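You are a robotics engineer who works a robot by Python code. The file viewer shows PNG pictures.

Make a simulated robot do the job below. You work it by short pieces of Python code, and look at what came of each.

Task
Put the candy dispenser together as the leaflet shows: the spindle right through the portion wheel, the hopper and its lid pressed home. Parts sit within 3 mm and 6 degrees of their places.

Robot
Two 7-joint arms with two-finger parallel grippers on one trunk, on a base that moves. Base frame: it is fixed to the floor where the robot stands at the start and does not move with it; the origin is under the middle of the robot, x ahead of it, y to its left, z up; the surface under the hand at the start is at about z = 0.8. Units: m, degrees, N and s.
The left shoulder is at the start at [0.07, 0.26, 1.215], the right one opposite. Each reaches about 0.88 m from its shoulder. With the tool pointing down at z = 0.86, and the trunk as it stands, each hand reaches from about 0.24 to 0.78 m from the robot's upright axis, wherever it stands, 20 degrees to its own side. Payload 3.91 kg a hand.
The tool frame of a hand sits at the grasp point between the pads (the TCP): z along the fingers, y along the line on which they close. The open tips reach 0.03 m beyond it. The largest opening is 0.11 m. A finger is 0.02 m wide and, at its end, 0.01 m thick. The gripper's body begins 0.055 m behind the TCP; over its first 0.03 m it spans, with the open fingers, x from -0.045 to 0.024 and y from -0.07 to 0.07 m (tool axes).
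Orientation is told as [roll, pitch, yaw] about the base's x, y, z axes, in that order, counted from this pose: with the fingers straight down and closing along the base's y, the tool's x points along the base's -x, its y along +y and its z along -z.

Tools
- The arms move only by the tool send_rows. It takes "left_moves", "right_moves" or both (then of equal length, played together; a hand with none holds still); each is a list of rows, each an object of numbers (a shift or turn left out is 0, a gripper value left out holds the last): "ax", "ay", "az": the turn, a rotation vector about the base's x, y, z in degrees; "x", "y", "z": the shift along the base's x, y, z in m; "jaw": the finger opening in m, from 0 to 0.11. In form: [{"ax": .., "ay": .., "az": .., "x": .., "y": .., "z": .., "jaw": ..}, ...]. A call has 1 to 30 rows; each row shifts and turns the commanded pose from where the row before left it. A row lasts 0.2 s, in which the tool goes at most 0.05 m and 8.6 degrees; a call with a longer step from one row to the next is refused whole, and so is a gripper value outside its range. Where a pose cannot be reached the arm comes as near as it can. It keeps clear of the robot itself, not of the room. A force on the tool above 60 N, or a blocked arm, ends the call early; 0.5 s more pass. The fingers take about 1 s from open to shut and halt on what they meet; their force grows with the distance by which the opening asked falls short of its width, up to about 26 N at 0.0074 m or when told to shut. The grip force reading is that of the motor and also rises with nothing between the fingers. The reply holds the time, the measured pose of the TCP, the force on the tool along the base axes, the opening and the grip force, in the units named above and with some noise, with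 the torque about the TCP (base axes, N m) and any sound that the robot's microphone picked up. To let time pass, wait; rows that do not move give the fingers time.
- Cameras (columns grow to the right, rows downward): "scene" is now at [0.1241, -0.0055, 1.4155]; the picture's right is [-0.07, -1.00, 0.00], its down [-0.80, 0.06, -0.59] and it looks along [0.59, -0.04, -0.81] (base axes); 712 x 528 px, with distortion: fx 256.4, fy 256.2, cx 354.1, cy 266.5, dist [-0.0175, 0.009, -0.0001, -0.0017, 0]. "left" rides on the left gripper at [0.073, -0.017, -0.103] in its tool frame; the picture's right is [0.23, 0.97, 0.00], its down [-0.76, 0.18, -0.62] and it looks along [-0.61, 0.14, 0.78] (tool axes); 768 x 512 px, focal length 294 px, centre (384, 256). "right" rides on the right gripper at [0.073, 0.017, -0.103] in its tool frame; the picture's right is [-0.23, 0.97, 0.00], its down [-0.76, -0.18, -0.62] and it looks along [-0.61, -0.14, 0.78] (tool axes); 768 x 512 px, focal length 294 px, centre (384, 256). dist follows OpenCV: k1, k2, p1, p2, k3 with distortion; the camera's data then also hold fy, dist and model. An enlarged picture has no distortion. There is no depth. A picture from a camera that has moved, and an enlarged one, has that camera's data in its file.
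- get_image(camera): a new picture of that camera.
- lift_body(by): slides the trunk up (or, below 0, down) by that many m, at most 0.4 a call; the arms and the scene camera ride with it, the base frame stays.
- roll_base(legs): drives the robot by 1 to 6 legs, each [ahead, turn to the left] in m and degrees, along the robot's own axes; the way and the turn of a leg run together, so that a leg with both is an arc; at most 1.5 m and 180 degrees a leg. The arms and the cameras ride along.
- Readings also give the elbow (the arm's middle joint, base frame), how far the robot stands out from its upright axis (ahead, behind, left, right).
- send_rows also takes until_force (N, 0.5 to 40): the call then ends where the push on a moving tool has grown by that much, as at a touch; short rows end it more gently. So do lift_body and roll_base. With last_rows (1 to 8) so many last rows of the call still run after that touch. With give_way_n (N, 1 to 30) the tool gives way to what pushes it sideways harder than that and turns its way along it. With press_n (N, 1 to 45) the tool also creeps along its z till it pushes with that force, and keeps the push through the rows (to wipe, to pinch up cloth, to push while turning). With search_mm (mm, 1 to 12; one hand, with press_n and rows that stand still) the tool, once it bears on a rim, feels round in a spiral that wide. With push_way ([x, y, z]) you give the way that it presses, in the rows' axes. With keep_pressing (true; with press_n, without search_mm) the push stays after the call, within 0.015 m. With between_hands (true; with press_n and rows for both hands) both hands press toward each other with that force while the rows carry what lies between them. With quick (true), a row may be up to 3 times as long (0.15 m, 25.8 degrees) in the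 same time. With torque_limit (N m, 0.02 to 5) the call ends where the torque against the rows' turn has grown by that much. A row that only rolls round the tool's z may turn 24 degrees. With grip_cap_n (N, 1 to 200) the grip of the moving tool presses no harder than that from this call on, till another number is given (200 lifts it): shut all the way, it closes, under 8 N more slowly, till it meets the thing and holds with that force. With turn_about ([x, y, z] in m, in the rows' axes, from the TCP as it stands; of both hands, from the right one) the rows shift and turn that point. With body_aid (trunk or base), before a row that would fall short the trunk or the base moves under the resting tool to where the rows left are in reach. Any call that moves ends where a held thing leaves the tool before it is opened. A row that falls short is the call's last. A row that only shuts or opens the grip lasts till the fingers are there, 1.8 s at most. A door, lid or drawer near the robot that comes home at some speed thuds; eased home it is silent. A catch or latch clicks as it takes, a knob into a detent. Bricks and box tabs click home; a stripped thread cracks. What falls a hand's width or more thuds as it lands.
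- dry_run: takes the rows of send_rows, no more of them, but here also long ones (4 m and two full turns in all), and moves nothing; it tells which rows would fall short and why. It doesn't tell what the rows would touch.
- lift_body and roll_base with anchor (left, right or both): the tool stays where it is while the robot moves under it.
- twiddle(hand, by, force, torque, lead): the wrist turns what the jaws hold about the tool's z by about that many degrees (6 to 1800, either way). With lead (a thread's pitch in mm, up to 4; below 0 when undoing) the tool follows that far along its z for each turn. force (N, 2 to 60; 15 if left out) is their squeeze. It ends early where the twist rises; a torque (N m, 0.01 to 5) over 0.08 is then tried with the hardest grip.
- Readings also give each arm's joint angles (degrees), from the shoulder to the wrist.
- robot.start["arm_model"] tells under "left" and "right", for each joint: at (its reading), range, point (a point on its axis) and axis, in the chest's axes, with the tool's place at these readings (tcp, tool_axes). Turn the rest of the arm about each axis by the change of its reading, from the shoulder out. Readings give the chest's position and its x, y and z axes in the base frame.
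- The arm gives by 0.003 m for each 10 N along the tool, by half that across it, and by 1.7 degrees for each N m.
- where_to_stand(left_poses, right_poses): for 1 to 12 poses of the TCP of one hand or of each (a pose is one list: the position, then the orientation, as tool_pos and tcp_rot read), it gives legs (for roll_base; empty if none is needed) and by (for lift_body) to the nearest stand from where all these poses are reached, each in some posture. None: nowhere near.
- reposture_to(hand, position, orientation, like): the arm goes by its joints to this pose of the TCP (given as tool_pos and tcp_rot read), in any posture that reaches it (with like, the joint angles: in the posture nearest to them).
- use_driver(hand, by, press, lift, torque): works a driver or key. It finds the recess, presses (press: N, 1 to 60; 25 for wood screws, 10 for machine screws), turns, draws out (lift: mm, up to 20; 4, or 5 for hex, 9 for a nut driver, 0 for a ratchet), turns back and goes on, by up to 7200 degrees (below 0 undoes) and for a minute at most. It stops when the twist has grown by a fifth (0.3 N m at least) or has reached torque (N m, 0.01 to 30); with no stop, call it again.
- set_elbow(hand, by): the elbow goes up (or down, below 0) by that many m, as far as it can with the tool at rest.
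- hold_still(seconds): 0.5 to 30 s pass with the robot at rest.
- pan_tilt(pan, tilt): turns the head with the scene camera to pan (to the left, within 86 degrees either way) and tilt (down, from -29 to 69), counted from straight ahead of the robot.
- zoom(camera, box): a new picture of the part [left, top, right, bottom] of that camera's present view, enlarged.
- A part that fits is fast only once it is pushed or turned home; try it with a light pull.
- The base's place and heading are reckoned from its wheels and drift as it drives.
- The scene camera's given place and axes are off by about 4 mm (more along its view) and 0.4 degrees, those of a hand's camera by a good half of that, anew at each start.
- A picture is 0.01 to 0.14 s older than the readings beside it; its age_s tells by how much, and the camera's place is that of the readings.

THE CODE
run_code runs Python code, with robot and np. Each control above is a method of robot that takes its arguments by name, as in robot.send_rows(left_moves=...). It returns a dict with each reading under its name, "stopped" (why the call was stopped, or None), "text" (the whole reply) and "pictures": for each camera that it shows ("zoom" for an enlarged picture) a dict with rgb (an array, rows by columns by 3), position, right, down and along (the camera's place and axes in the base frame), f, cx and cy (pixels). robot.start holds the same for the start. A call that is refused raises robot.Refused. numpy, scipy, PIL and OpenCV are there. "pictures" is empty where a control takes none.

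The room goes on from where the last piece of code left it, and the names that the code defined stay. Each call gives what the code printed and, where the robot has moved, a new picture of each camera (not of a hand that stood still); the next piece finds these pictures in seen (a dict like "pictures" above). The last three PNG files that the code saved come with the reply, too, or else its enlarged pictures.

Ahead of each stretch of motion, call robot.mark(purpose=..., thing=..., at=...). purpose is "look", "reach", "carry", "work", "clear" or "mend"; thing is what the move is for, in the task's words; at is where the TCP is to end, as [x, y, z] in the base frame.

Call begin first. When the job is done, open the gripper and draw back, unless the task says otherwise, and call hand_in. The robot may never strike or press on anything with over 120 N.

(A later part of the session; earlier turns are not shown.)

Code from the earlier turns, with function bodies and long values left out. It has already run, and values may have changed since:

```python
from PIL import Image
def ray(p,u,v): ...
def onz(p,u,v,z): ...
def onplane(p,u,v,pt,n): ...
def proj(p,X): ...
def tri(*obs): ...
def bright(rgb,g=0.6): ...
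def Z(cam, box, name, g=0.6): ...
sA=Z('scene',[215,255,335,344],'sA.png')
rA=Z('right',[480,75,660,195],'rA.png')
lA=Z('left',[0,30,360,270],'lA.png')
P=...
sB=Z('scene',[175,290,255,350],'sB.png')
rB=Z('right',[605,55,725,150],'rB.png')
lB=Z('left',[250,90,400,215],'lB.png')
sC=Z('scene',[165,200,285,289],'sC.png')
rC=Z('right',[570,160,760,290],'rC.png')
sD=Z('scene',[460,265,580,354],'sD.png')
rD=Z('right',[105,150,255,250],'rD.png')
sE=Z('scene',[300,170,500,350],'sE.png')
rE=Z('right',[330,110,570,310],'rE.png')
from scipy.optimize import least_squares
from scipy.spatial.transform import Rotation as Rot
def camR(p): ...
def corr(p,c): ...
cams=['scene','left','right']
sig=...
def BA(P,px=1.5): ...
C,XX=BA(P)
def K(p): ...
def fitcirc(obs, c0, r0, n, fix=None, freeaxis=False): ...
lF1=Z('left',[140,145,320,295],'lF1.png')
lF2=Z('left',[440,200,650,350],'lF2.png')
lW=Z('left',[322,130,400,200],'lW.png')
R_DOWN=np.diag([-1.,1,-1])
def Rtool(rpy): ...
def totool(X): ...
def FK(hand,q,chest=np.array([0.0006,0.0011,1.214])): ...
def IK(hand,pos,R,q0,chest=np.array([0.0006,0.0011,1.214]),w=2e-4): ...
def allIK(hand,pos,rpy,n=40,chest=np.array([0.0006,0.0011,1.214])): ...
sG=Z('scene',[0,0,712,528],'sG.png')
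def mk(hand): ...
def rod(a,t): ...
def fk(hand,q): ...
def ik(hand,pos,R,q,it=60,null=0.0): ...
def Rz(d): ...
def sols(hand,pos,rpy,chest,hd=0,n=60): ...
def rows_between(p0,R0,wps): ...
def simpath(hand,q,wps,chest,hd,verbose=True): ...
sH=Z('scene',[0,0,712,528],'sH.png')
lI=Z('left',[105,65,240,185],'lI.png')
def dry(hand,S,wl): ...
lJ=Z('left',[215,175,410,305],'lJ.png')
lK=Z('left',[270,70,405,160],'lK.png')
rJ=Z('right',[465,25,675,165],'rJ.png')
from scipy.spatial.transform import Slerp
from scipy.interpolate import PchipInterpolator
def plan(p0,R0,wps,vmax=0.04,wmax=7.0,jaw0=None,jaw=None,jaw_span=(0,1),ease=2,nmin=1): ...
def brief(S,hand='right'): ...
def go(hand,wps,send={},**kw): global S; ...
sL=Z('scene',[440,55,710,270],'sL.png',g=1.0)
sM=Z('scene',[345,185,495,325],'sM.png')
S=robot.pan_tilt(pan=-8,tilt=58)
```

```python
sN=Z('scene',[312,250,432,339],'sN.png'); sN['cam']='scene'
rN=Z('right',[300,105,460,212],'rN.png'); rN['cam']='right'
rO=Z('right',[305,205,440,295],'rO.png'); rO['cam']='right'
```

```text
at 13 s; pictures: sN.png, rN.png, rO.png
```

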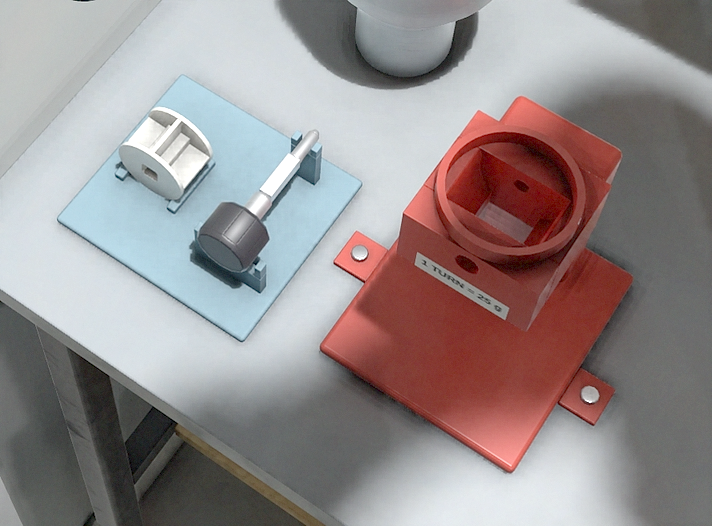

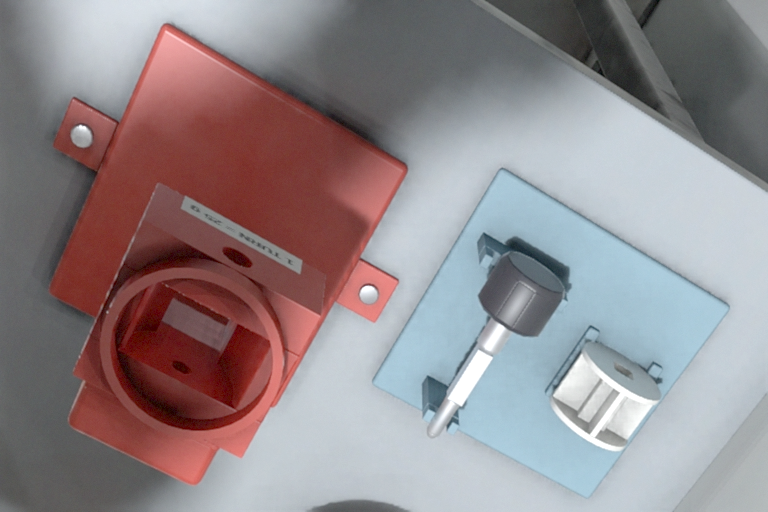

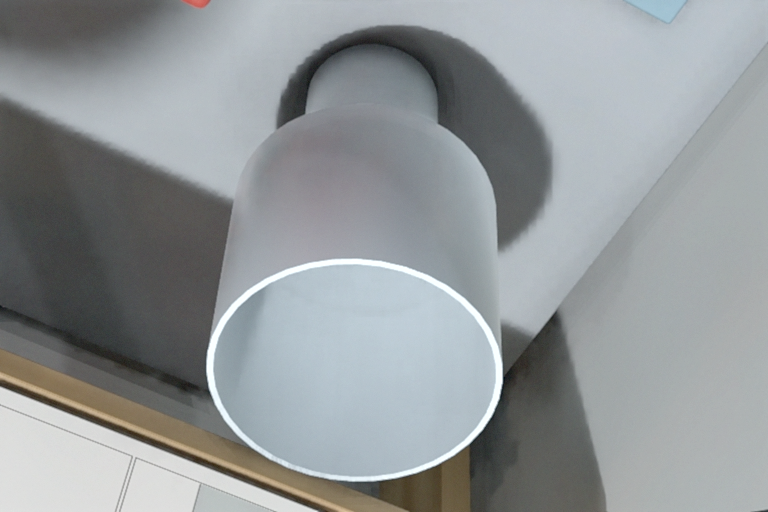

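```python
for p in (sA,sB,sC,sD,sE,rA,rB,rC,rD,rE,lA,lB,lW,lI,lJ,lK,rJ,sM,sH,sG,lF1,lF2): p['ep']=0
for p in (sN,rN,rO): p['ep']=1
def add(p,**kw):
    for k,(u,v) in kw.items(): P.setdefault(k,[]).append((p,u,v))
for k in ('pad1','pad2','pad3','pad4','baseFR','baseFL'): P.pop(k,None)
add(sN,screwL=(359,253),screwR=(590,394),topFL=(403,213),botFR=(526,331),holeF=(467,264),holeB=(521,186),trayFL=(182,75),whole=(150,173),knobF=(221,251),tip2=(317,131),trayNL=(57,219),trayNR=(242,339),trayFR=(361,182),cavBL=(482,149),cavBR=(570,199))
add(rN,screwL=(368,294),screwR=(81,135),holeF=(237,257),holeB=(181,367),botFR=(158,183),botFL=(326,277),topFL=(321,315),trayFL=(589,497),trayNL=(729,305),trayNR=(502,169),trayFR=(373,382),whole=(623,371),knobF=(537,272),tip2=(431,435),cavBL=(236,409),cavBR=(121,350),cavFR=(160,282))
add(lI,topFL=(507,162),topFR=(141,76),botFL=(587,126),botFR=(268,48),holeF=(357,110),holeB=(402,335),cavFR=(224,180),cavBR=(261,325))
add(lK,screwL=(65,252),whole=(567,241),knobF=(282,65),tip2=(247,487),trayNL=(754,46),trayFR=(158,432))
add(rJ,screwR=(26,346),topFL=(358,290),topFR=(185,328),botFL=(320,268),botFR=(154,307),holeF=(261,303),holeB=(250,418),trayFL=(584,290),trayNL=(647,23),trayNR=(361,96),whole=(575,154),knobF=(459,139),tip2=(423,340))
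add(sM,screwL=(272,343),screwR=(395,465),holeF=(335,360),holeB=(382,321),trayFL=(188,208),trayFR=(285,301))
add(sA,cavBL=(229,155),cavBR=(360,147),cavFL=(217,229))
add(rA,cavFL=(560,320),cavBL=(537,426))
def epoch(p,e):
    q=dict(p); R=rod(np.array([0,0,1.]),e[2])
    q['position']=R@np.array(p['position'])+[e[0],e[1],0]
    for k in ('right','down','along'): q[k]=R@np.array(p[k])
    return q
CUR=1
def BA2(P,px=1.3,extra=None):
    keys=list(P); X0=np.array([tri(*P[k])[0] for k in keys])
    pics=[];
    for k in keys:
        for p,u,v in P[k]:
            if not any(p is q for q in pics): pics.append(p)
    idx={id(p):i for i,p in enumerate(pics)}; n=len(pics)
    eps=sorted({p['ep'] for p in pics}-{CUR}); ne=len(eps)
    obs=[[] for _ in pics]
    for j,k in enumerate(keys):
        for p,u,v in P[k]: obs[idx[id(p)]].append((j,u,v))
    obs=[np.array(o) for o in obs]
    sp=np.array([.0005]*3+[np.radians(.07)]*3); se=np.array([.004,.004,np.radians(1)])
    def un(x):
        return {c:x[6*i:6*i+6] for i,c in enumerate(cams)},{e:x[18+3*i:21+3*i] for i,e in enumerate(eps)},x[18+3*ne:18+3*ne+6*n].reshape(n,6),x[18+3*ne+6*n:].reshape(-1,3)
    def f(x):
        Cc,E,D,X=un(x)
        r=[Cc[c]/sig[c] for c in cams]+[E[e]/se for e in eps]+[(D/sp).ravel()]
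        for i,p in enumerate(pics):
            q=corr(p,Cc[p['cam']]+D[i])
            if p['ep']!=CUR: q=epoch(q,E[p['ep']])
            r.append(((proj(q,X[obs[i][:,0].astype(int)])-obs[i][:,1:])/px).ravel())
        return np.concatenate(r)
    s=least_squares(f,np.r_[np.zeros(18+3*ne+6*n),X0.ravel()],loss='soft_l1',f_scale=2,x_scale=1e-3,max_nfev=40)
    Cc,E,D,X=un(s.x)
    cov=np.linalg.pinv(s.jac.T@s.jac); sd=np.sqrt(np.diag(cov))
    return Cc,E,{id(p):D[i] for i,p in enumerate(pics)},dict(zip(keys,X)),dict(zip(keys,sd[18+3*ne+6*n:].reshape(-1,3)))
def K(p):
    q=corr(p,C[p['cam']]+DD.get(id(p),0))
    return epoch(q,EE[p['ep']]) if p.get('ep',CUR)!=CUR else q
def runBA(show=True):
    global C,EE,DD,XX,SD
    C,EE,DD,XX,SD=BA2(P)
    for c in cams: print(c,C[c][:3]*1000,np.degrees(C[c][3:]))
    print({e:(v[:2]*1000,np.degrees(v[2])) for e,v in EE.items()})
    if show:
        for k in P: print(k,XX[k],(SD[k]*1000).round(1),[round(float(np.linalg.norm(proj(K(p),XX[k])[0]-[u,v])),1) for p,u,v in P[k]])
runBA()
```

```text
scene [-2.1529 -3.1158 -1.204 ] [-0.0068 -0.3455 -0.0633]
left [-0.558  -0.8607  5.9315] [-0.0553 -0.09    0.051 ]
right [ 0.3831  0.1239 -3.9775] [-0.1259  0.0949 -0.0581]
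{0: (array([-0.2392,  0.069 ]), np.float64(0.5484999545633162))}
screwL [0.4279 0.2478 0.8071] [2.4 1.6 3.4] [0.7, 0.1, 0.3, 1.0, 1.0, 0.2, 0.4]
screwR [0.4289 0.1038 0.8074] [2.3 1.5 3.5] [0.6, 0.5, 0.5, 0.4, 1.1, 0.5, 0.4]
topFL [0.3945 0.2113 0.9471] [2.1 1.4 2.8] [1.4, 0.5, 1.0, 0.6, 1.1, 1.4, 1.4]
topFR [0.3947 0.1399 0.9474] [2.1 1.4 2.9] [0.3, 0.4, 0.4, 1.2]
botFL [0.3943 0.2116 0.9073] [2.1 1.4 2.9] [1.6, 0.6, 0.3, 1.2, 0.4, 2.3]
botFR [0.3951 0.1399 0.906 ] [2.1 1.4 3. ] [0.4, 0.4, 0.3, 0.9, 0.4, 1.0]
holeF [0.3945 0.1757 0.9361] [2.1 1.4 2.9] [0.9, 0.8, 0.9, 0.2, 0.5, 0.9, 0.9, 1.2]
holeB [0.4442 0.1759 0.9364] [2.3 1.5 2.9] [0.5, 0.8, 0.4, 0.7, 0.3, 0.3, 0.9, 0.6]
nut1 [ 0.4362 -0.5421  0.8126] [ 6.3 11.8 12.2] [0.1, 0.1]
nut2 [ 0.3655 -0.5417  0.8134] [ 4.6 10.7 11.1] [0.5, 0.4]
st1 [ 0.4138 -0.3072  0.8674] [ 6.1  7.3 12.2] [0.2, 0.1]
st2 [ 0.3974 -0.3094  0.8636] [ 5.4  7.  11.6] [0.2, 0.1]
lidknob [ 0.4169 -0.4267  0.8377] [ 5.8  9.3 11.7] [0.4, 0.3]
dot [ 0.5213 -0.0981  0.7942] [19.3  4.9 32.5] [0.2, 0.1]
st3 [ 0.4167 -0.1102  0.8554] [ 8.6  3.8 18.7] [0.8, 0.6]
st4 [ 0.3977 -0.1087  0.8566] [ 7.2  3.5 16.8] [0.4, 0.3]
trayFL [0.4662 0.4011 0.8041] [2.7 1.9 3.6] [0.8, 1.2, 1.0, 1.6, 0.6, 1.4, 0.1]
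whole [0.3924 0.3659 0.827 ] [2.3 1.7 3.3] [0.7, 0.4, 0.9, 0.6, 1.1, 0.7, 2.2]
knobF [0.3697 0.3002 0.8414] [2.2 1.5 3.2] [1.5, 0.2, 0.9, 1.8, 1.3, 0.7, 0.4]
tip2 [0.4617 0.301  0.8405] [2.5 1.6 3.2] [1.3, 1.5, 0.3, 0.3, 1.0, 0.6, 0.7]
trayNL [0.3475 0.3993 0.803 ] [2.3 1.8 3.5] [0.8, 0.3, 0.3, 0.5]
trayNR [0.3497 0.2722 0.8002] [2.2 1.8 4.3] [1.6, 0.1, 1.4]
trayFR [0.467  0.2718 0.8049] [2.6 1.6 3.7] [1.1, 0.9, 0.8, 1.0]
cavBL [0.4432 0.1999 0.9495] [2.3 1.5 3. ] [2.4, 1.1, 1.1, 1.1]
cavBR [0.4434 0.1522 0.9493] [2.3 1.4 2.9] [0.7, 0.5, 0.2, 0.3]
cavFR [0.4108 0.1541 0.9517] [2.2 1.4 3. ] [0.1, 0.0]
cavFL [0.4122 0.1996 0.9481] [2.4 1.9 3.5] [0.6, 0.4]
at 13 s; pictures: none, as the robot has not moved
```

```python
def ZR(box,name,g=0.6,cam='right'):
    r=robot.zoom(camera=cam,box=box); p=dict(r['pictures']['zoom']); p['cam']=cam; p['ep']=CUR
    p['tcp']=np.array(S['right_tool_pos']); p['Rt']=Rtool(S['right_tcp_rot']); p['w']=S['right_width']
    Image.fromarray(bright(p['rgb'],g)).save(name); return p
f1=ZR([205,205,340,295],'f1.png',.5); f2=ZR([470,155,605,245],'f2.png',.5)
print(f1['Rt'].T@(f1['position']-f1['tcp']), f1['Rt'].T@f1['along'])
YAW=0.5
robot.mark(purpose='reach',thing='portion wheel',at=[0.407,0.366,0.868])
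go('right',[([.375,.325,1.10],10),([.407,.366,.925],YAW)],jaw0=.11,jaw=.016,jaw_span=(0,.8))
```

```text
[ 0.0736  0.0172 -0.1031] [-0.6058 -0.1385  0.7834]
stopped None | t 16.7 | pos [0.4086, 0.3678, 0.9252] rot [0.2, 0.0, 0.7] F [0.6, -1.0, 0.1] T [-0.02, 0.0, 0.01] w 0.0155 g 0.1 
 q [85.3, -7.6, -126.2, 64.7, -55.3, 9.9, -150.2] elbow [0.4448, 0.1665, 1.3181] chest [0.0016, 0.0012, 1.3645]
["right joints allow a turn about the tool's z of: [340.0, -30.0]"]
at 17 s; pictures: scene, right, f1.png, f2.png
```

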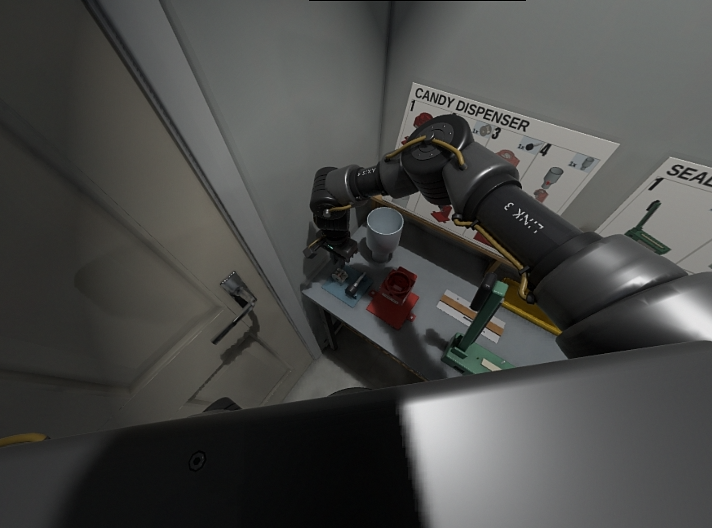

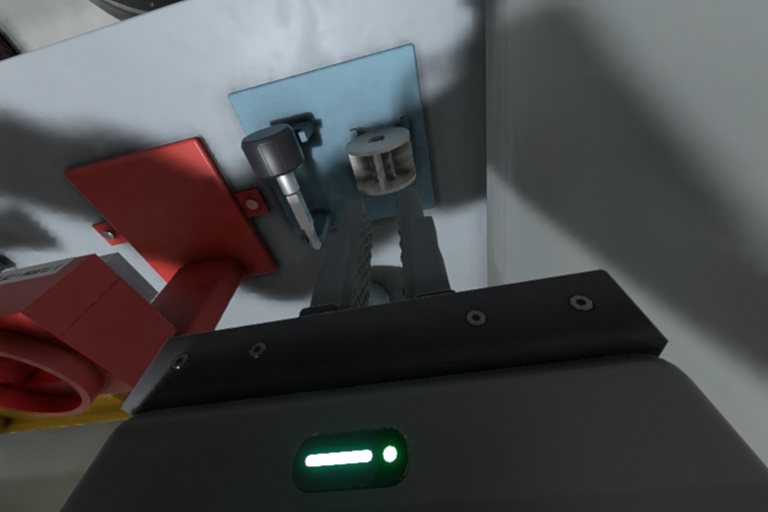

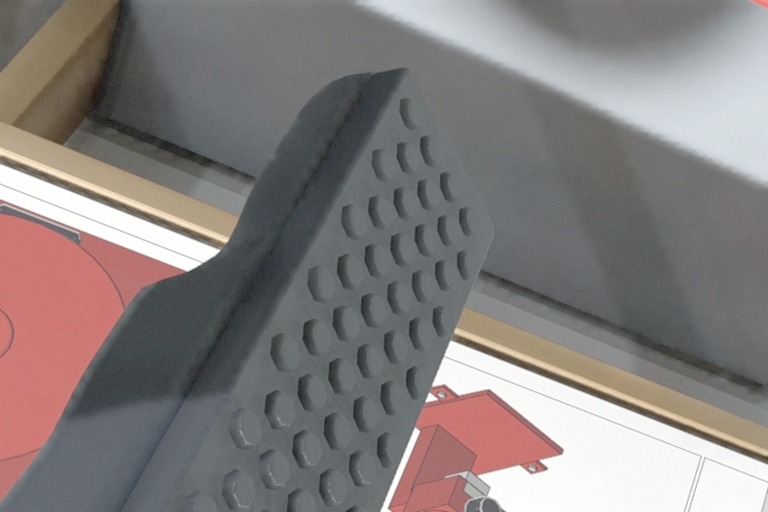

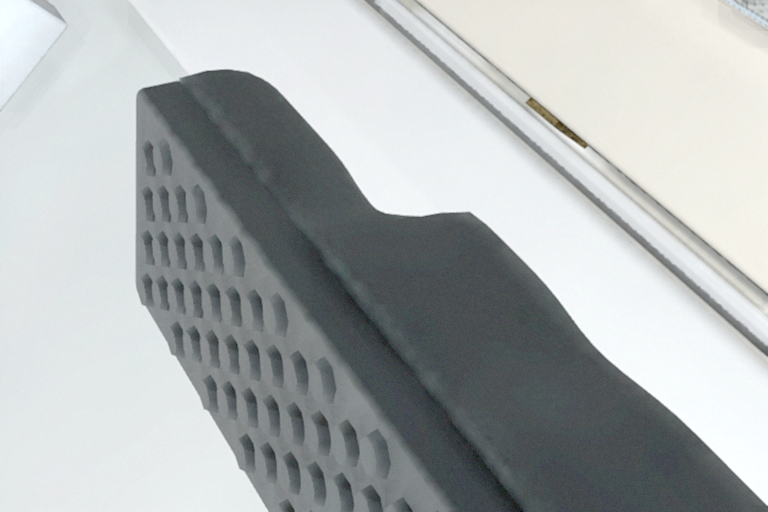

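```python
rP=ZR([305,115,455,235],'rP.png')
rQ=ZR([215,35,455,255],'rQ.png')
rR=ZR([0,130,300,420],'rR.png')
```

```text
at 17 s; pictures: rP.png, rQ.png, rR.png
```

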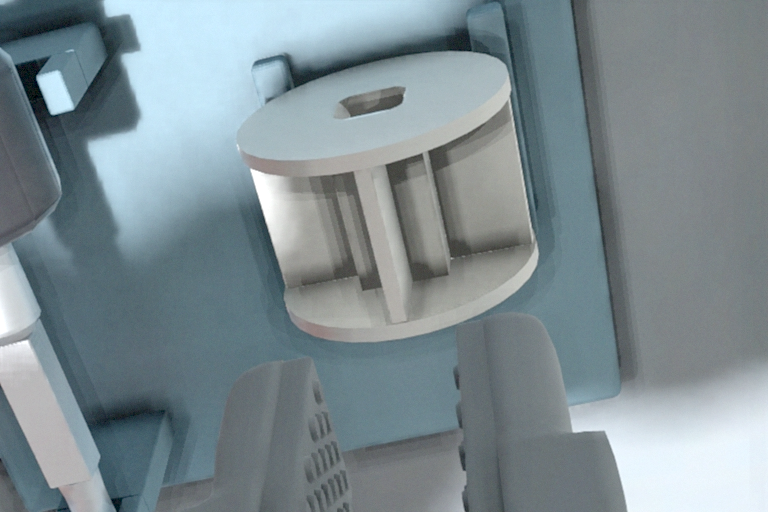

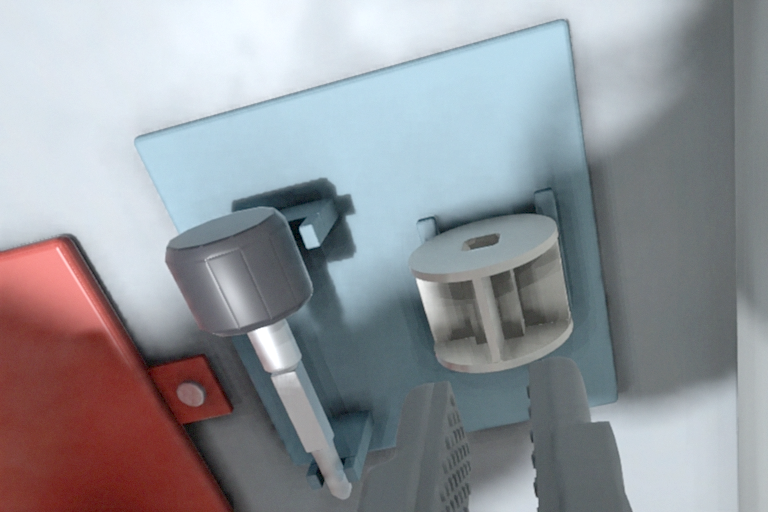

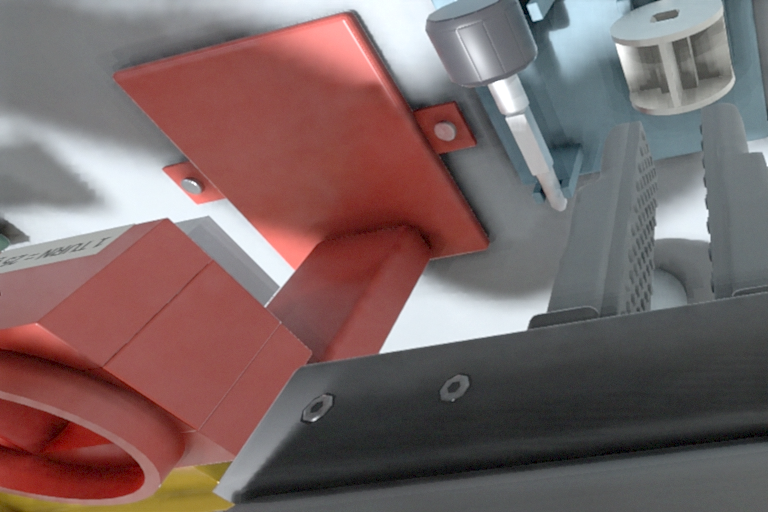

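```python
add(rP,whole=(370,103),vaneB=(398,322))
add(rQ,whole=(481,242),knobF=(220,227),tip2=(345,497),trayNL=(567,20),trayNR=(135,139),trayFL=(617,401),screwL=(191,393))
add(rR,screwL=(445,131),screwR=(192,185),topFL=(37,323),botFL=(167,218))
add(lW,vaneB=(340,428)); add(lK,vaneB=(534,387)); add(lB,vaneB=(509,402)); add(rB,vaneB=(545,266)); add(sB,vaneB=(196,224))
runBA()
def nomcam(p):
    # camera of this picture in the tool frame, from nominal mount (noise-free)
    q=dict(p); al=np.array([-0.6058,-0.1385,0.7834]); 
    q['position']=p['Rt'].T@(p['position']-p['tcp'])
    for k in ('right','down','along'): q[k]=p['Rt'].T@p[k]
    return q
for p in (f1,f2,rP,rQ,rR): q=nomcam(p); print(q['position'],q['along'],q['right'])
for cc in (np.zeros(6),C['right']):
  for p,uv,y in [(f1,(409,68),-.0551),(f1,(495,232),-.0551),(f2,(138,90),.0551),(f2,(137,295),.0551),(rP,(311,357),-.00775),(rP,(457,325),.00775)]:
    q=corr(nomcam(p),cc); print(uv,onplane(q,*uv,[0,y,0],[0,1,0]),onplane(q,*uv,[0.01,0,0],[1,0,0]))
  print()
```

```text
scene [-2.6909 -3.032  -1.5471] [-0.0028 -0.3393 -0.0374]
left [-1.2454 -1.1073  4.6438] [-0.0743 -0.0525  0.0751]
right [ 0.711   0.0778 -4.4641] [-0.1054  0.1216 -0.0663]
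{0: (array([-0.7114,  0.4911]), np.float64(0.46422435899489145))}
screwL [0.4267 0.2474 0.809 ] [1.1 0.9 2. ] [0.8, 0.2, 0.4, 0.9, 1.0, 0.4, 0.4, 0.6, 0.3]
screwR [0.4277 0.1038 0.809 ] [1.1 1.  2. ] [0.6, 0.7, 0.2, 0.7, 1.4, 0.3, 0.5, 1.0]
topFL [0.3934 0.211  0.9488] [1.1 0.9 1.8] [1.3, 0.6, 0.5, 0.6, 1.1, 1.7, 1.4, 0.9]
topFR [0.3936 0.1398 0.9489] [1.1 1.  1.9] [0.3, 0.4, 0.4, 1.2]
botFL [0.3933 0.2114 0.9087] [1.1 0.9 1.9] [1.4, 0.5, 0.4, 1.3, 0.8, 2.7, 1.1]
botFR [0.394  0.1399 0.9076] [1.1 1.  1.9] [0.5, 0.3, 0.4, 1.2, 0.4, 1.1]
holeF [0.3934 0.1755 0.9376] [1.1 0.9 1.9] [0.9, 0.8, 1.0, 0.1, 0.5, 1.0, 1.0, 1.0]
holeB [0.4429 0.1756 0.9379] [1.1 1.  1.9] [0.5, 0.9, 0.5, 0.5, 0.5, 0.3, 0.9, 0.5]
nut1 [ 0.4351 -0.5428  0.8116] [ 5.9 11.6 11.8] [0.1, 0.1]
nut2 [ 0.3641 -0.5419  0.8127] [ 4.2 10.5 10.7] [0.4, 0.4]
st1 [ 0.4127 -0.307   0.8673] [ 5.8  7.2 12. ] [0.1, 0.1]
st2 [ 0.3962 -0.3091  0.8636] [ 5.1  6.9 11.4] [0.1, 0.1]
lidknob [ 0.4158 -0.4268  0.8372] [ 5.4  9.2 11.4] [0.4, 0.3]
dot [ 0.5187 -0.0974  0.7973] [18.8  4.5 31.8] [0.1, 0.1]
st3 [ 0.4152 -0.1096  0.8568] [ 8.3  3.5 18.4] [0.8, 0.5]
st4 [ 0.3963 -0.1081  0.8578] [ 6.9  3.2 16.5] [0.4, 0.3]
trayFL [0.4647 0.3996 0.8072] [1.3 1.1 2.2] [0.5, 1.4, 1.5, 1.4, 0.9, 1.4, 0.2, 1.0]
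whole [0.3914 0.3652 0.8294] [1.1 0.9 2. ] [1.0, 0.1, 0.7, 0.7, 0.7, 0.4, 2.3, 0.7, 0.6]
knobF [0.3687 0.2997 0.8436] [1.1 0.9 1.9] [1.3, 0.7, 1.7, 1.7, 1.1, 0.8, 0.4, 0.9]
tip2 [0.4603 0.3004 0.8429] [1.1 1.  2. ] [1.5, 1.5, 0.6, 0.2, 1.1, 0.5, 0.8, 1.1]
trayNL [0.3468 0.3987 0.8048] [1.1 1.  2.3] [0.7, 0.7, 0.7, 0.3, 0.9]
trayNR [0.3478 0.2706 0.8059] [1.1 1.  2. ] [1.6, 0.9, 2.0, 0.4]
trayFR [0.4657 0.2713 0.8069] [1.3 1.  2.4] [1.1, 1.0, 0.8, 1.1]
cavBL [0.442  0.1997 0.9509] [1.3 1.1 2.2] [2.4, 1.1, 1.1, 1.0]
cavBR [0.4421 0.152  0.9508] [1.1 1.  1.9] [0.9, 0.5, 0.3, 0.4]
cavFR [0.4096 0.154  0.9532] [1.1 1.  2. ] [0.3, 0.1]
cavFL [0.4111 0.1994 0.9496] [1.6 1.6 2.8] [0.5, 0.4]
vaneB [0.4184 0.3638 0.8509] [1.1 0.9 2. ] [0.9, 0.3, 0.5, 1.9, 1.6, 1.5]
[ 0.0736  0.0172 -0.1031] [-0.6058 -0.1385  0.7834] [-0.2255  0.9742 -0.0022]
[ 0.0736  0.0172 -0.1031] [-0.6058 -0.1385  0.7834] [-0.2255  0.9742 -0.0022]
[ 0.0742  0.0146 -0.1034] [-0.6072 -0.1437  0.7815] [-0.2298  0.9733  0.0003]
[ 0.0742  0.0146 -0.1034] [-0.6072 -0.1437  0.7815] [-0.2298  0.9733  0.0003]
[ 0.0742  0.0146 -0.1034] [-0.6072 -0.1437  0.7815] [-0.2298  0.9733  0.0003]
(409, 68) [ 0.0084 -0.0551  0.0305] [ 0.01   -0.0534  0.0273]
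(495, 232) [-0.0107 -0.0551  0.0303] [ 0.01   -0.0373 -0.0025]
(138, 90) [0.0096 0.0551 0.0281] [0.01   0.0548 0.0272]
(137, 295) [-0.0099  0.0551  0.0283] [ 0.01    0.0461 -0.003 ]
(311, 357) [ 0.0189 -0.0078  0.0094] [ 0.01   -0.0113  0.0276]
(457, 325) [ 0.0238  0.0077 -0.0005] [0.01   0.0059 0.0277]

(409, 68) [ 0.0091 -0.0551  0.0296] [ 0.01   -0.0541  0.0278]
(495, 232) [-0.0105 -0.0551  0.0295] [ 0.01   -0.0377 -0.0027]
(138, 90) [0.0144 0.0551 0.0192] [0.01   0.0577 0.0282]
(137, 295) [-0.0042  0.0551  0.0192] [ 0.01    0.0486 -0.003 ]
(311, 357) [ 0.0173 -0.0078  0.0134] [ 0.01   -0.0107  0.0283]
(457, 325) [0.0148 0.0077 0.0188] [0.01   0.0071 0.0285]
at 17 s; pictures: none, as the robot has not moved
```

```python
MOUNT_p=nomcam(f1)['position'].copy(); MOUNT_R=camR(nomcam(f1)).copy()
print(MOUNT_p,MOUNT_R)
def incam(p):
    q=dict(p); q['position']=MOUNT_p; q['right'],q['down'],q['along']=MOUNT_R.T; return q
def toolpose(p):
    R=camR(p)@MOUNT_R.T; return np.array(p['position'])-R@MOUNT_p, R
print(toolpose(rP)[0],toolpose(rQ)[0])
r=robot.zoom(camera='right',box=[300,100,460,240]); print(r['text'])
FO=[(f1,(409,68),+1,-1,.1102),(f1,(495,232),-1,-1,.1102),(f2,(138,90),1,1,.1102),(f2,(137,295),-1,1,.1102),(rP,(311,357),1,-1,.0157),(rP,(457,325),1,1,.0157)]
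def ff(x):
    q=[]
    for p,uv,sx,sy,w in FO:
        q.append((proj(corr(incam(p),np.r_[x[:3],C['right'][3:]]),[sx*x[3],sy*(w/2+x[4]),x[5]])[0]-uv)/2)
    return np.r_[np.concatenate(q),x[:3]/[.002,.002,.003]]
s=least_squares(ff,[0,0,0,.01,0,.03],x_scale=1e-3); print(s.x*1000,s.fun.round(1),np.sqrt(np.diag(np.linalg.inv(s.jac.T@s.jac)))*1000)
```

```text
[ 0.0736  0.0172 -0.1031] [[-0.2255 -0.763  -0.6058]
 [ 0.9742 -0.178  -0.1385]
 [-0.0022 -0.6215  0.7834]]
[0.4082 0.3645 0.9257] [0.4082 0.3645 0.9257]
3.66 times; it has an f, cx and cy of its own
[-0.907  -1.2326 -2.2055  9.8626  0.9957 30.9401] [-0.4 -0.6  0.3  0.4 -0.   0.3  0.  -0.6  0.  -0.1  0.   0.5 -0.5 -0.6
 -0.7] [0.0814 1.5403 1.9535 0.1006 0.1985 2.4997]
at 17 s; pictures: 078_zoom.png
```

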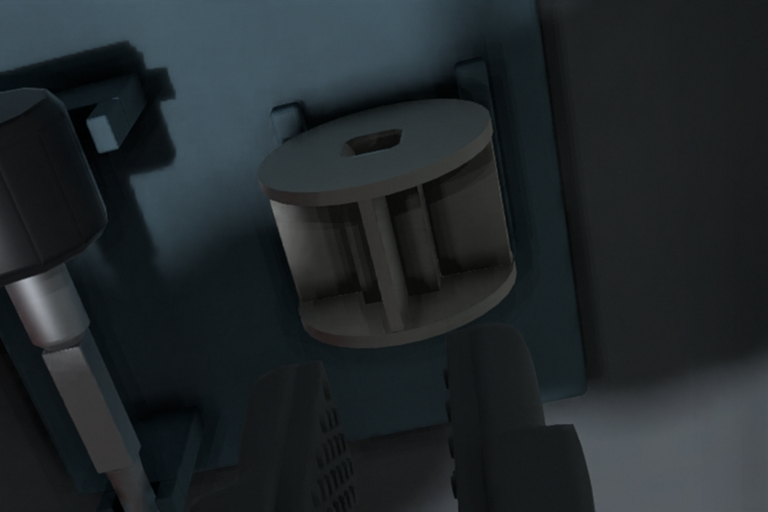

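```python
g=robot.get_image(camera='right'); print(g.keys(), g['text'])
for i in range(3):
    g=robot.get_image(camera='right')['pictures']['right']; print(toolpose(g)[0], Rot.from_matrix(toolpose(g)[1]@R_DOWN).as_euler('xyz',degrees=True))
print(toolpose(seen['right'])[0])
d=robot.dry_run(right_moves=[dict(z=-0.01)]); print(d.keys())
```

```text
dict_keys(['stopped', 'text', 'taken', 'pictures']) taken
[0.4082 0.3645 0.9257] [ 0.0192 -0.1455  0.4472]
[0.4082 0.3645 0.9257] [ 0.0192 -0.1455  0.4472]
[0.4082 0.3645 0.9257] [ 0.0192 -0.1455  0.4472]
[0.4082 0.3645 0.9257]
dict_keys(['stopped', 'text', 'every row is in reach', 'pictures'])
at 17 s; pictures: scene
```

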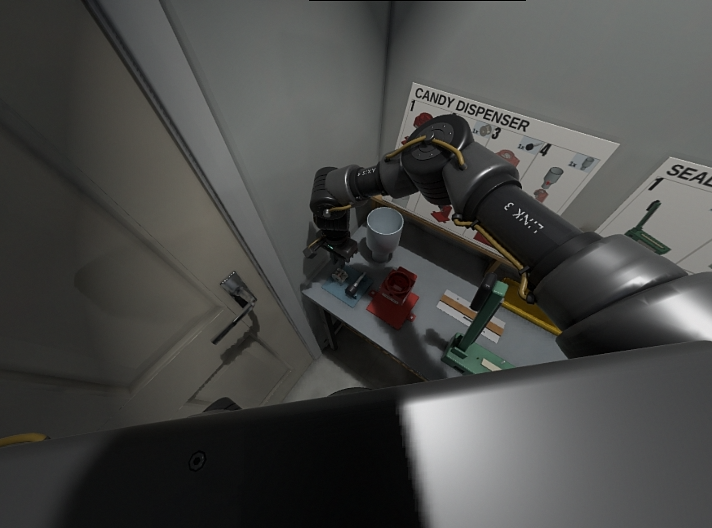

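```python
MOUNT_p=np.array([0.073,0.017,-0.103])
a=np.arctan2(0.2255,0.9742); t=np.arcsin(0.6215)
MOUNT_R=np.stack([[-np.sin(a),np.cos(a),0],[-np.cos(t)*np.cos(a),-np.cos(t)*np.sin(a),-np.sin(t)],[-np.sin(t)*np.cos(a),-np.sin(t)*np.sin(a),np.cos(t)]],1)
print(MOUNT_R,np.linalg.det(MOUNT_R))
def BA2(P,px=1.3):
    keys=list(P); X0=np.array([XX[k] if k in XX else tri(*[(K(p),u,v) for p,u,v in P[k]])[0] for k in keys])
    pics=[]
    for k in keys:
        for p,u,v in P[k]:
            if not any(p is q for q in pics): pics.append(p)
    idx={id(p):i for i,p in enumerate(pics)}
    grp=[]; gi=[]
    for p in pics:
        key=(p['cam'],tuple(np.round(p['position'],4)))
        if key not in grp: grp.append(key)
        gi.append(grp.index(key))
    n=len(grp)
    eps=sorted({p['ep'] for p in pics}-{CUR}); ne=len(eps)
    obs=[[] for _ in pics]
    for j,k in enumerate(keys):
        for p,u,v in P[k]: obs[idx[id(p)]].append((j,u,v))
    obs=[np.array(o) for o in obs]
    sp=np.array([.0004]*3+[np.radians(.06)]*3); se=np.array([.004,.004,np.radians(1)])
    def un(x):
        return {c:x[6*i:6*i+6] for i,c in enumerate(cams)},{e:x[18+3*i:21+3*i] for i,e in enumerate(eps)},x[18+3*ne:18+3*ne+6*n].reshape(n,6),x[18+3*ne+6*n:-3].reshape(-1,3),x[-3:]
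    def f(x):
        Cc,E,D,X,F=un(x)
        r=[Cc[c]/sig[c] for c in cams]+[E[e]/se for e in eps]+[(D/sp).ravel(),(F-[.01,0,.03])/[.0005,.001,.001]]
        for p,uv,sx,sy,w in FO:
            r.append((proj(corr(incam(p),Cc['right']),[sx*F[0],sy*(w/2+F[1]),F[2]])[0]-uv)/2.5)
        for i,p in enumerate(pics):
            q=corr(p,Cc[p['cam']]+D[gi[i]])
            if p['ep']!=CUR: q=epoch(q,E[p['ep']])
            r.append(((proj(q,X[obs[i][:,0].astype(int)])-obs[i][:,1:])/px).ravel())
        return np.concatenate(r)
    s=least_squares(f,np.r_[np.zeros(18+3*ne+6*n),X0.ravel(),.01,0,.03],loss='soft_l1',f_scale=2,x_scale=1e-3,max_nfev=40)
    Cc,E,D,X,F=un(s.x); print('finger',F)
    cov=np.linalg.pinv(s.jac.T@s.jac); sd=np.sqrt(np.diag(cov))
    return Cc,E,{id(p):D[gi[i]] for i,p in enumerate(pics)},dict(zip(keys,X)),dict(zip(keys,sd[18+3*ne+6*n:-3].reshape(-1,3)))
runBA()
print(toolpose(rP))
from PIL import ImageDraw
def circ(c,r,n,N=72):
    n=np.array(n,float);n/=np.linalg.norm(n); u=np.cross(n,[0.3,0.5,0.81]);u/=np.linalg.norm(u);v=np.cross(n,u); t=np.linspace(0,2*np.pi,N+1)
    return np.array(c)+r*(np.outer(np.cos(t),u)+np.outer(np.sin(t),v))
def overlay(p,curves,name,g=.6,cam=None):
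    im=Image.fromarray(bright(p['rgb'],g)); d=ImageDraw.Draw(im); q=cam or K(p)
    for cv,col in curves:
        uv=proj(q,np.array(cv))
        if len(uv)==1: d.ellipse([uv[0,0]-2,uv[0,1]-2,uv[0,0]+2,uv[0,1]+2],outline=col)
        else: d.line([tuple(a) for a in uv],fill=col,width=1)
    im.save(name)
ex=np.array([np.cos(np.radians(YAW)),np.sin(np.radians(YAW)),0]); ey=np.array([-ex[1],ex[0],0]); ez=np.array([0,0,1.])
W=XX['whole']
overlay(rP,[(circ(W+ex*d,.022,ex),'lime') for d in (0,.0027,.0273,.030)],'o1.png')
```

```text
[[-0.2255 -0.7632 -0.6055]
 [ 0.9742 -0.1767 -0.1402]
 [ 0.     -0.6215  0.7834]] 1.0
finger [0.0099 0.001  0.0296]
scene [-2.0833 -1.8893 -0.2041] [-0.0205 -0.3717  0.0115]
left [-2.0073 -1.4324  5.163 ] [ 0.0839  0.0128 -0.0122]
right [-0.3387 -0.727  -3.8107] [-0.08    0.0661 -0.0395]
{0: (array([-0.7352,  0.3551]), np.float64(0.44373249255590774))}
screwL [0.4264 0.2463 0.8079] [0.6 0.5 1.3] [1.0, 0.2, 0.7, 1.0, 0.9, 0.7, 0.4, 0.7, 0.0]
screwR [0.4271 0.1028 0.8079] [0.7 0.6 1.3] [0.9, 0.4, 0.5, 0.8, 1.5, 0.4, 0.5, 0.9]
topFL [0.393  0.2099 0.9477] [0.6 0.5 1.1] [1.5, 0.4, 0.8, 0.6, 0.9, 2.1, 1.4, 1.2]
topFR [0.3932 0.1388 0.9478] [0.6 0.5 1.2] [0.2, 0.5, 0.6, 1.3]
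botFL [0.3928 0.2103 0.9076] [0.6 0.5 1.2] [1.2, 0.9, 0.3, 1.6, 1.1, 2.7, 1.0]
botFR [0.3935 0.1388 0.9065] [0.6 0.5 1.2] [0.5, 0.6, 0.4, 1.3, 0.6, 1.1]
holeF [0.393  0.1745 0.9365] [0.6 0.5 1.2] [1.0, 0.7, 0.9, 0.1, 0.5, 1.0, 1.0, 1.0]
holeB [0.4426 0.1746 0.9366] [0.6 0.5 1.2] [0.5, 0.6, 0.5, 0.6, 0.6, 0.4, 0.8, 0.4]
nut1 [ 0.435  -0.545   0.8082] [4.1 8.2 8.3] [0.0, 0.0]
nut2 [ 0.3635 -0.5435  0.8101] [2.9 7.4 7.4] [0.4, 0.4]
st1 [ 0.4131 -0.309   0.8635] [3.7 4.8 7.8] [0.1, 0.1]
st2 [ 0.3963 -0.3108  0.8601] [3.3 4.6 7.4] [0.1, 0.1]
lidknob [ 0.4158 -0.4289  0.8338] [3.7 6.4 7.8] [0.4, 0.3]
dot [ 0.5157 -0.0974  0.8001] [13.9  3.3 23.6] [0.2, 0.1]
st3 [ 0.4139 -0.1098  0.8572] [ 6.   2.5 13.3] [0.4, 0.3]
st4 [ 0.395  -0.1084  0.8583] [ 4.9  2.2 11.9] [0.8, 0.5]
trayFL [0.4643 0.3985 0.8061] [0.8 0.6 1.6] [0.8, 1.6, 2.2, 1.5, 0.9, 1.5, 0.0, 1.0]
whole [0.391  0.364  0.8285] [0.6 0.5 1.4] [1.2, 0.1, 0.2, 0.7, 0.7, 0.3, 2.2, 0.2, 0.3]
knobF [0.3683 0.2986 0.8428] [0.6 0.5 1.3] [1.5, 0.3, 2.5, 1.6, 1.2, 0.8, 0.3, 1.6]
tip2 [0.46   0.2993 0.8417] [0.7 0.5 1.3] [1.4, 1.5, 0.8, 0.2, 1.3, 1.1, 0.9, 0.9]
trayNL [0.3464 0.3976 0.804 ] [0.6 0.6 1.8] [0.7, 0.7, 1.3, 0.5, 1.5]
trayNR [0.3474 0.2696 0.8049] [0.6 0.6 1.4] [1.7, 0.8, 2.0, 0.4]
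trayFR [0.4655 0.2703 0.8056] [0.9 0.6 1.9] [1.3, 1.3, 1.1, 1.1]
cavBL [0.4417 0.1986 0.9497] [0.9 0.7 1.6] [2.4, 1.1, 1.2, 1.1]
cavBR [0.4418 0.151  0.9495] [0.7 0.6 1.2] [0.8, 0.4, 0.4, 0.4]
cavFR [0.4093 0.153  0.9521] [0.7 0.6 1.4] [0.4, 0.2]
cavFL [0.4107 0.1983 0.9485] [1.3 1.3 2.4] [0.6, 0.5]
vaneB [0.4181 0.3627 0.8501] [0.7 0.5 1.3] [1.5, 1.9, 0.4, 2.2, 2.0, 1.8]
(array([0.4076, 0.3649, 0.9259]), array([[-1.    , -0.0078,  0.0029],
       [-0.0078,  1.    ,  0.0025],
       [-0.003 ,  0.0025, -1.0001]]))
at 17 s; pictures: o1.png
```

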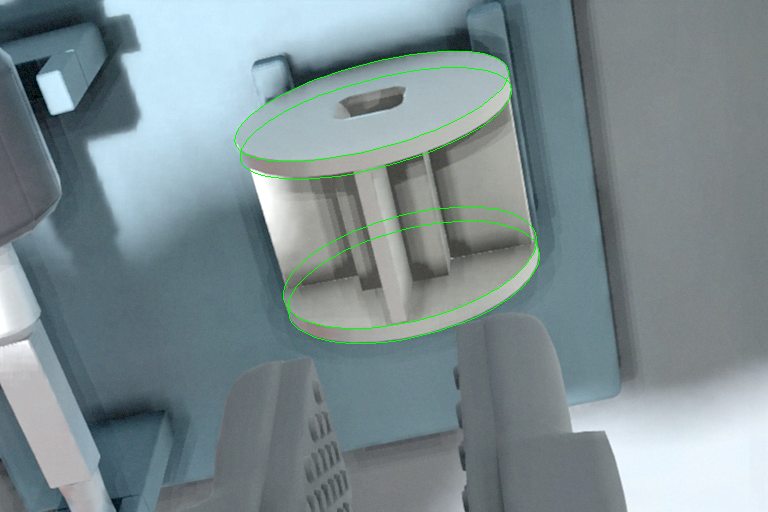

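```python
def now():
    g=robot.get_image(camera='right')['pictures']['right']; p,R=toolpose(g)
    return p,Rot.from_matrix(R).as_matrix()
def mv(wps,send={},check=True,**kw):
    global S
    p0,R0=now()
    wps=[(np.array(w,float),(R0 if y is None else y if isinstance(y,np.ndarray) and y.shape==(3,3) else Rtool(y if hasattr(y,'__len__') else [0,0,y]))) for w,y in wps]
    rows=plan(p0,R0,wps,**kw); assert len(rows)<=30,len(rows)
    if check:
        d=robot.dry_run(right_moves=rows)['text']
        if 'every row is in reach' not in d: print('NOT SENT:',d); return None
    S=robot.send_rows(right_moves=rows,**send); brief(S); return S
def rpy(R): return Rot.from_matrix(R@R_DOWN).as_euler('xyz',degrees=True)
def ZR(box,name,g=0.6,cam='right'):
    r=robot.zoom(camera=cam,box=box); p=dict(r['pictures']['zoom']); p['cam']=cam; p['ep']=CUR
    if cam=='right': p['tcp'],p['Rt']=toolpose(p)
    p['w']=S['right_width']
    if name: Image.fromarray(bright(p['rgb'],g)).save(name)
    return p
WC=XX['whole']+ex*0.0149
mv([([WC[0],WC[1]-.0002,0.900],None),([WC[0],WC[1]-.0002,0.8698],None)],send=dict(until_force=5),vmax=.012,ease=1)
p,R=now(); print(p,rpy(R))
rS=ZR([300,115,480,265],'rS.png')
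```

```text
stopped None | t 19.5 | pos [0.4063, 0.3638, 0.8691] rot [0.2, 0.0, 0.7] F [0.1, 1.2, 0.1] T [0.0, -0.04, 0.01] w 0.0155 g 0.1 
 q [78.5, -10.2, -130.1, 56.0, -51.5, 9.9, -153.3] elbow [0.4269, 0.169, 1.2727] chest [0.0016, 0.0012, 1.3645]
["right joints allow a turn about the tool's z of: [360.0, -30.0]"]
[0.4055 0.364  0.8693] [ 0.2317 -0.3096  0.4731]
at 19 s; pictures: scene, right, rS.png
```

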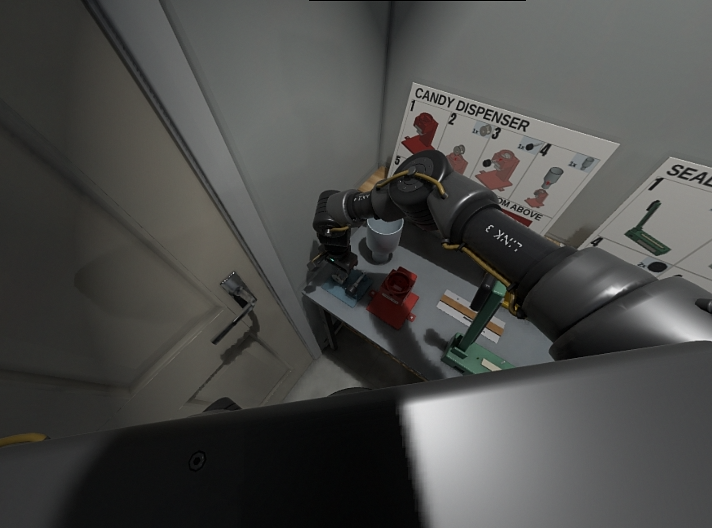

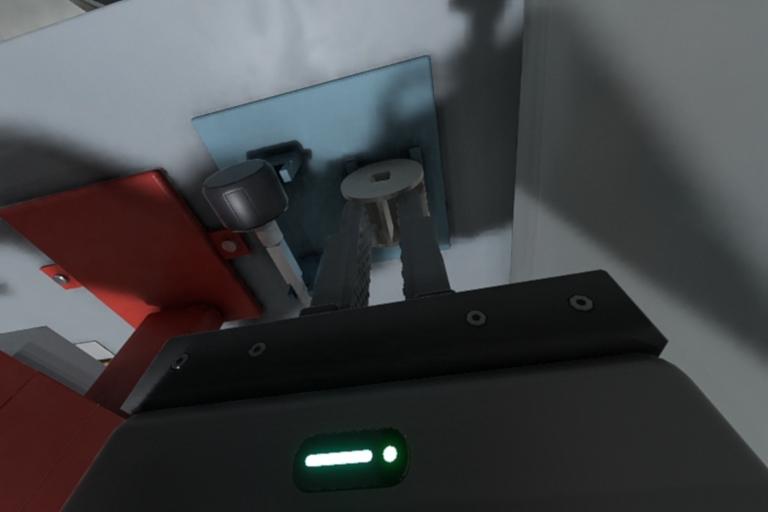

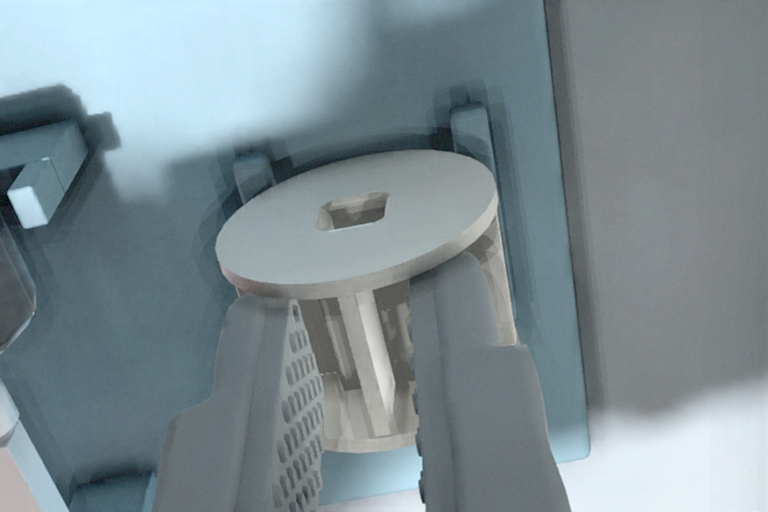

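```python
rT=ZR([170,140,350,310],'rT.png')
S=robot.send_rows(right_moves=[dict(jaw=0.0)]); brief(S)
p,R=now(); print(p,rpy(R))
rU=ZR([300,130,480,250],'rU.png')
```

```text
stopped None | t 20.0 | pos [0.4065, 0.3643, 0.8693] rot [0.3, 0.0, 0.7] F [-0.8, -0.3, 1.2] T [0.02, 0.01, -0.01] w 0.0019 g 25.7 
 q [78.5, -10.2, -130.2, 55.9, -51.4, 9.9, -153.4] elbow [0.4269, 0.169, 1.2727] chest [0.0015, 0.0013, 1.3645]
["right joints allow a turn about the tool's z of: [360.0, -30.0]"]
[0.4057 0.3645 0.8695] [ 0.2617 -0.3169  0.4683]
at 20 s; pictures: scene, right, rT.png, rU.png
```

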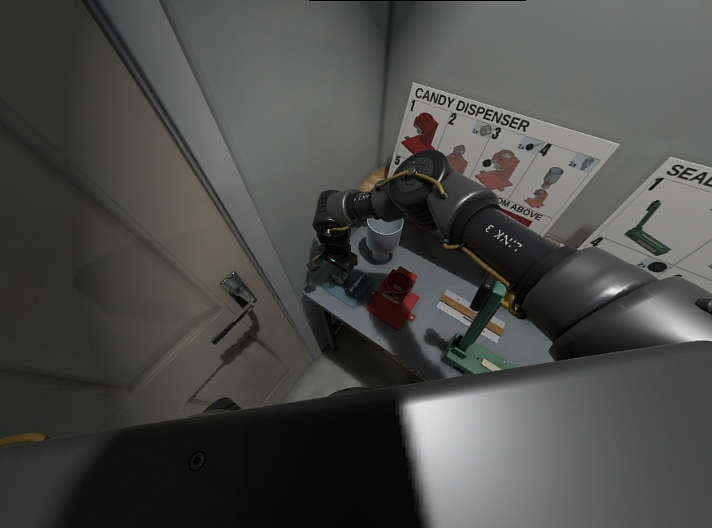

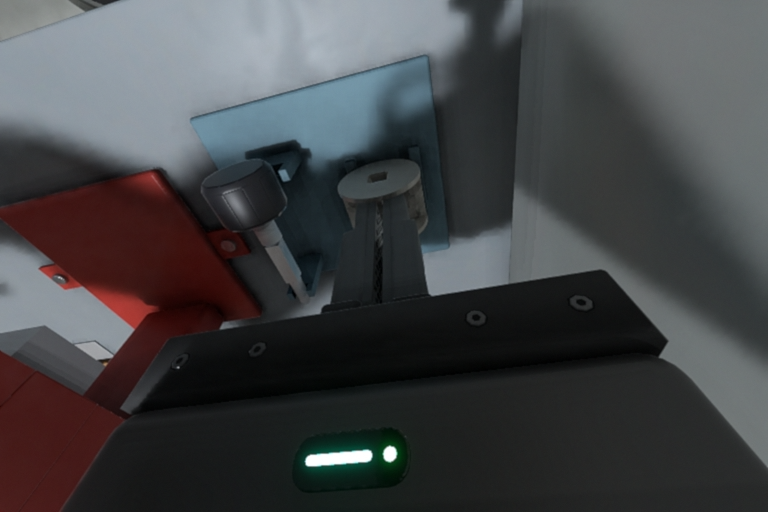

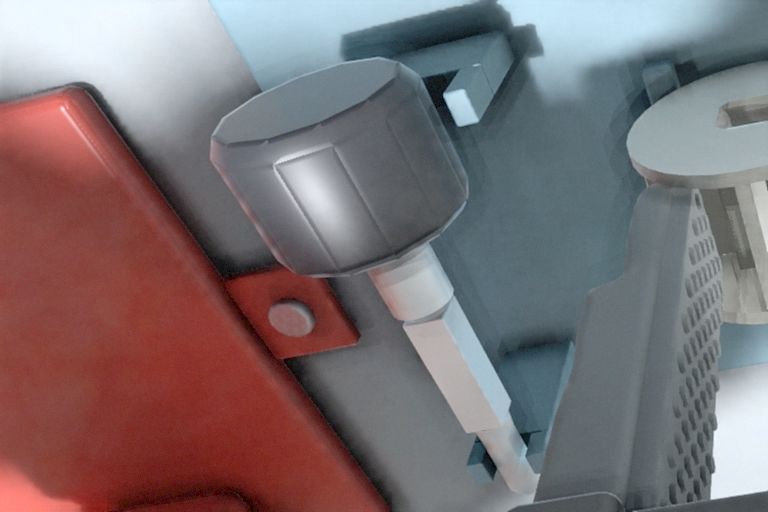

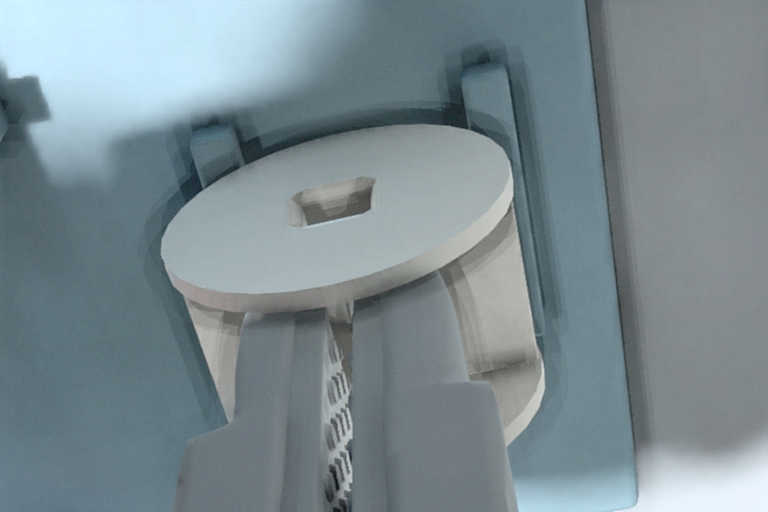

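```python
HC=np.array([0.4262,0.1746,0.9365])
robot.mark(purpose='carry',thing='portion wheel',at=[0.426,0.1746,0.977])
mv([([.406,.362,.92],YAW),([.412,.315,1.02],YAW),([.421,.23,1.05],YAW),([HC[0],HC[1],1.036],YAW)],vmax=.035)
p,R=now(); print(p,rpy(R))
rV=ZR([270,90,500,270],'rV.png')
sV=ZR([350,235,450,325],'sV.png',cam='scene')
```

```text
stopped None | t 22.6 | pos [0.4259, 0.1757, 1.0352] rot [0.0, 0.3, 0.6] F [0.4, -0.2, 0.0] T [-0.02, 0.03, -0.02] w 0.0013 g 26.6 
 q [100.0, 21.2, -120.0, 119.3, -62.2, -4.0, -132.6] elbow [0.5671, 0.0252, 1.4129] chest [-0.0002, 0.0007, 1.3643]
["right joints allow a turn about the tool's z of: [300.0, -40.0]"]
[0.4254 0.1757 1.0362] [-0.0164  0.1478  0.4882]
at 23 s; pictures: scene, right, rV.png, sV.png
```

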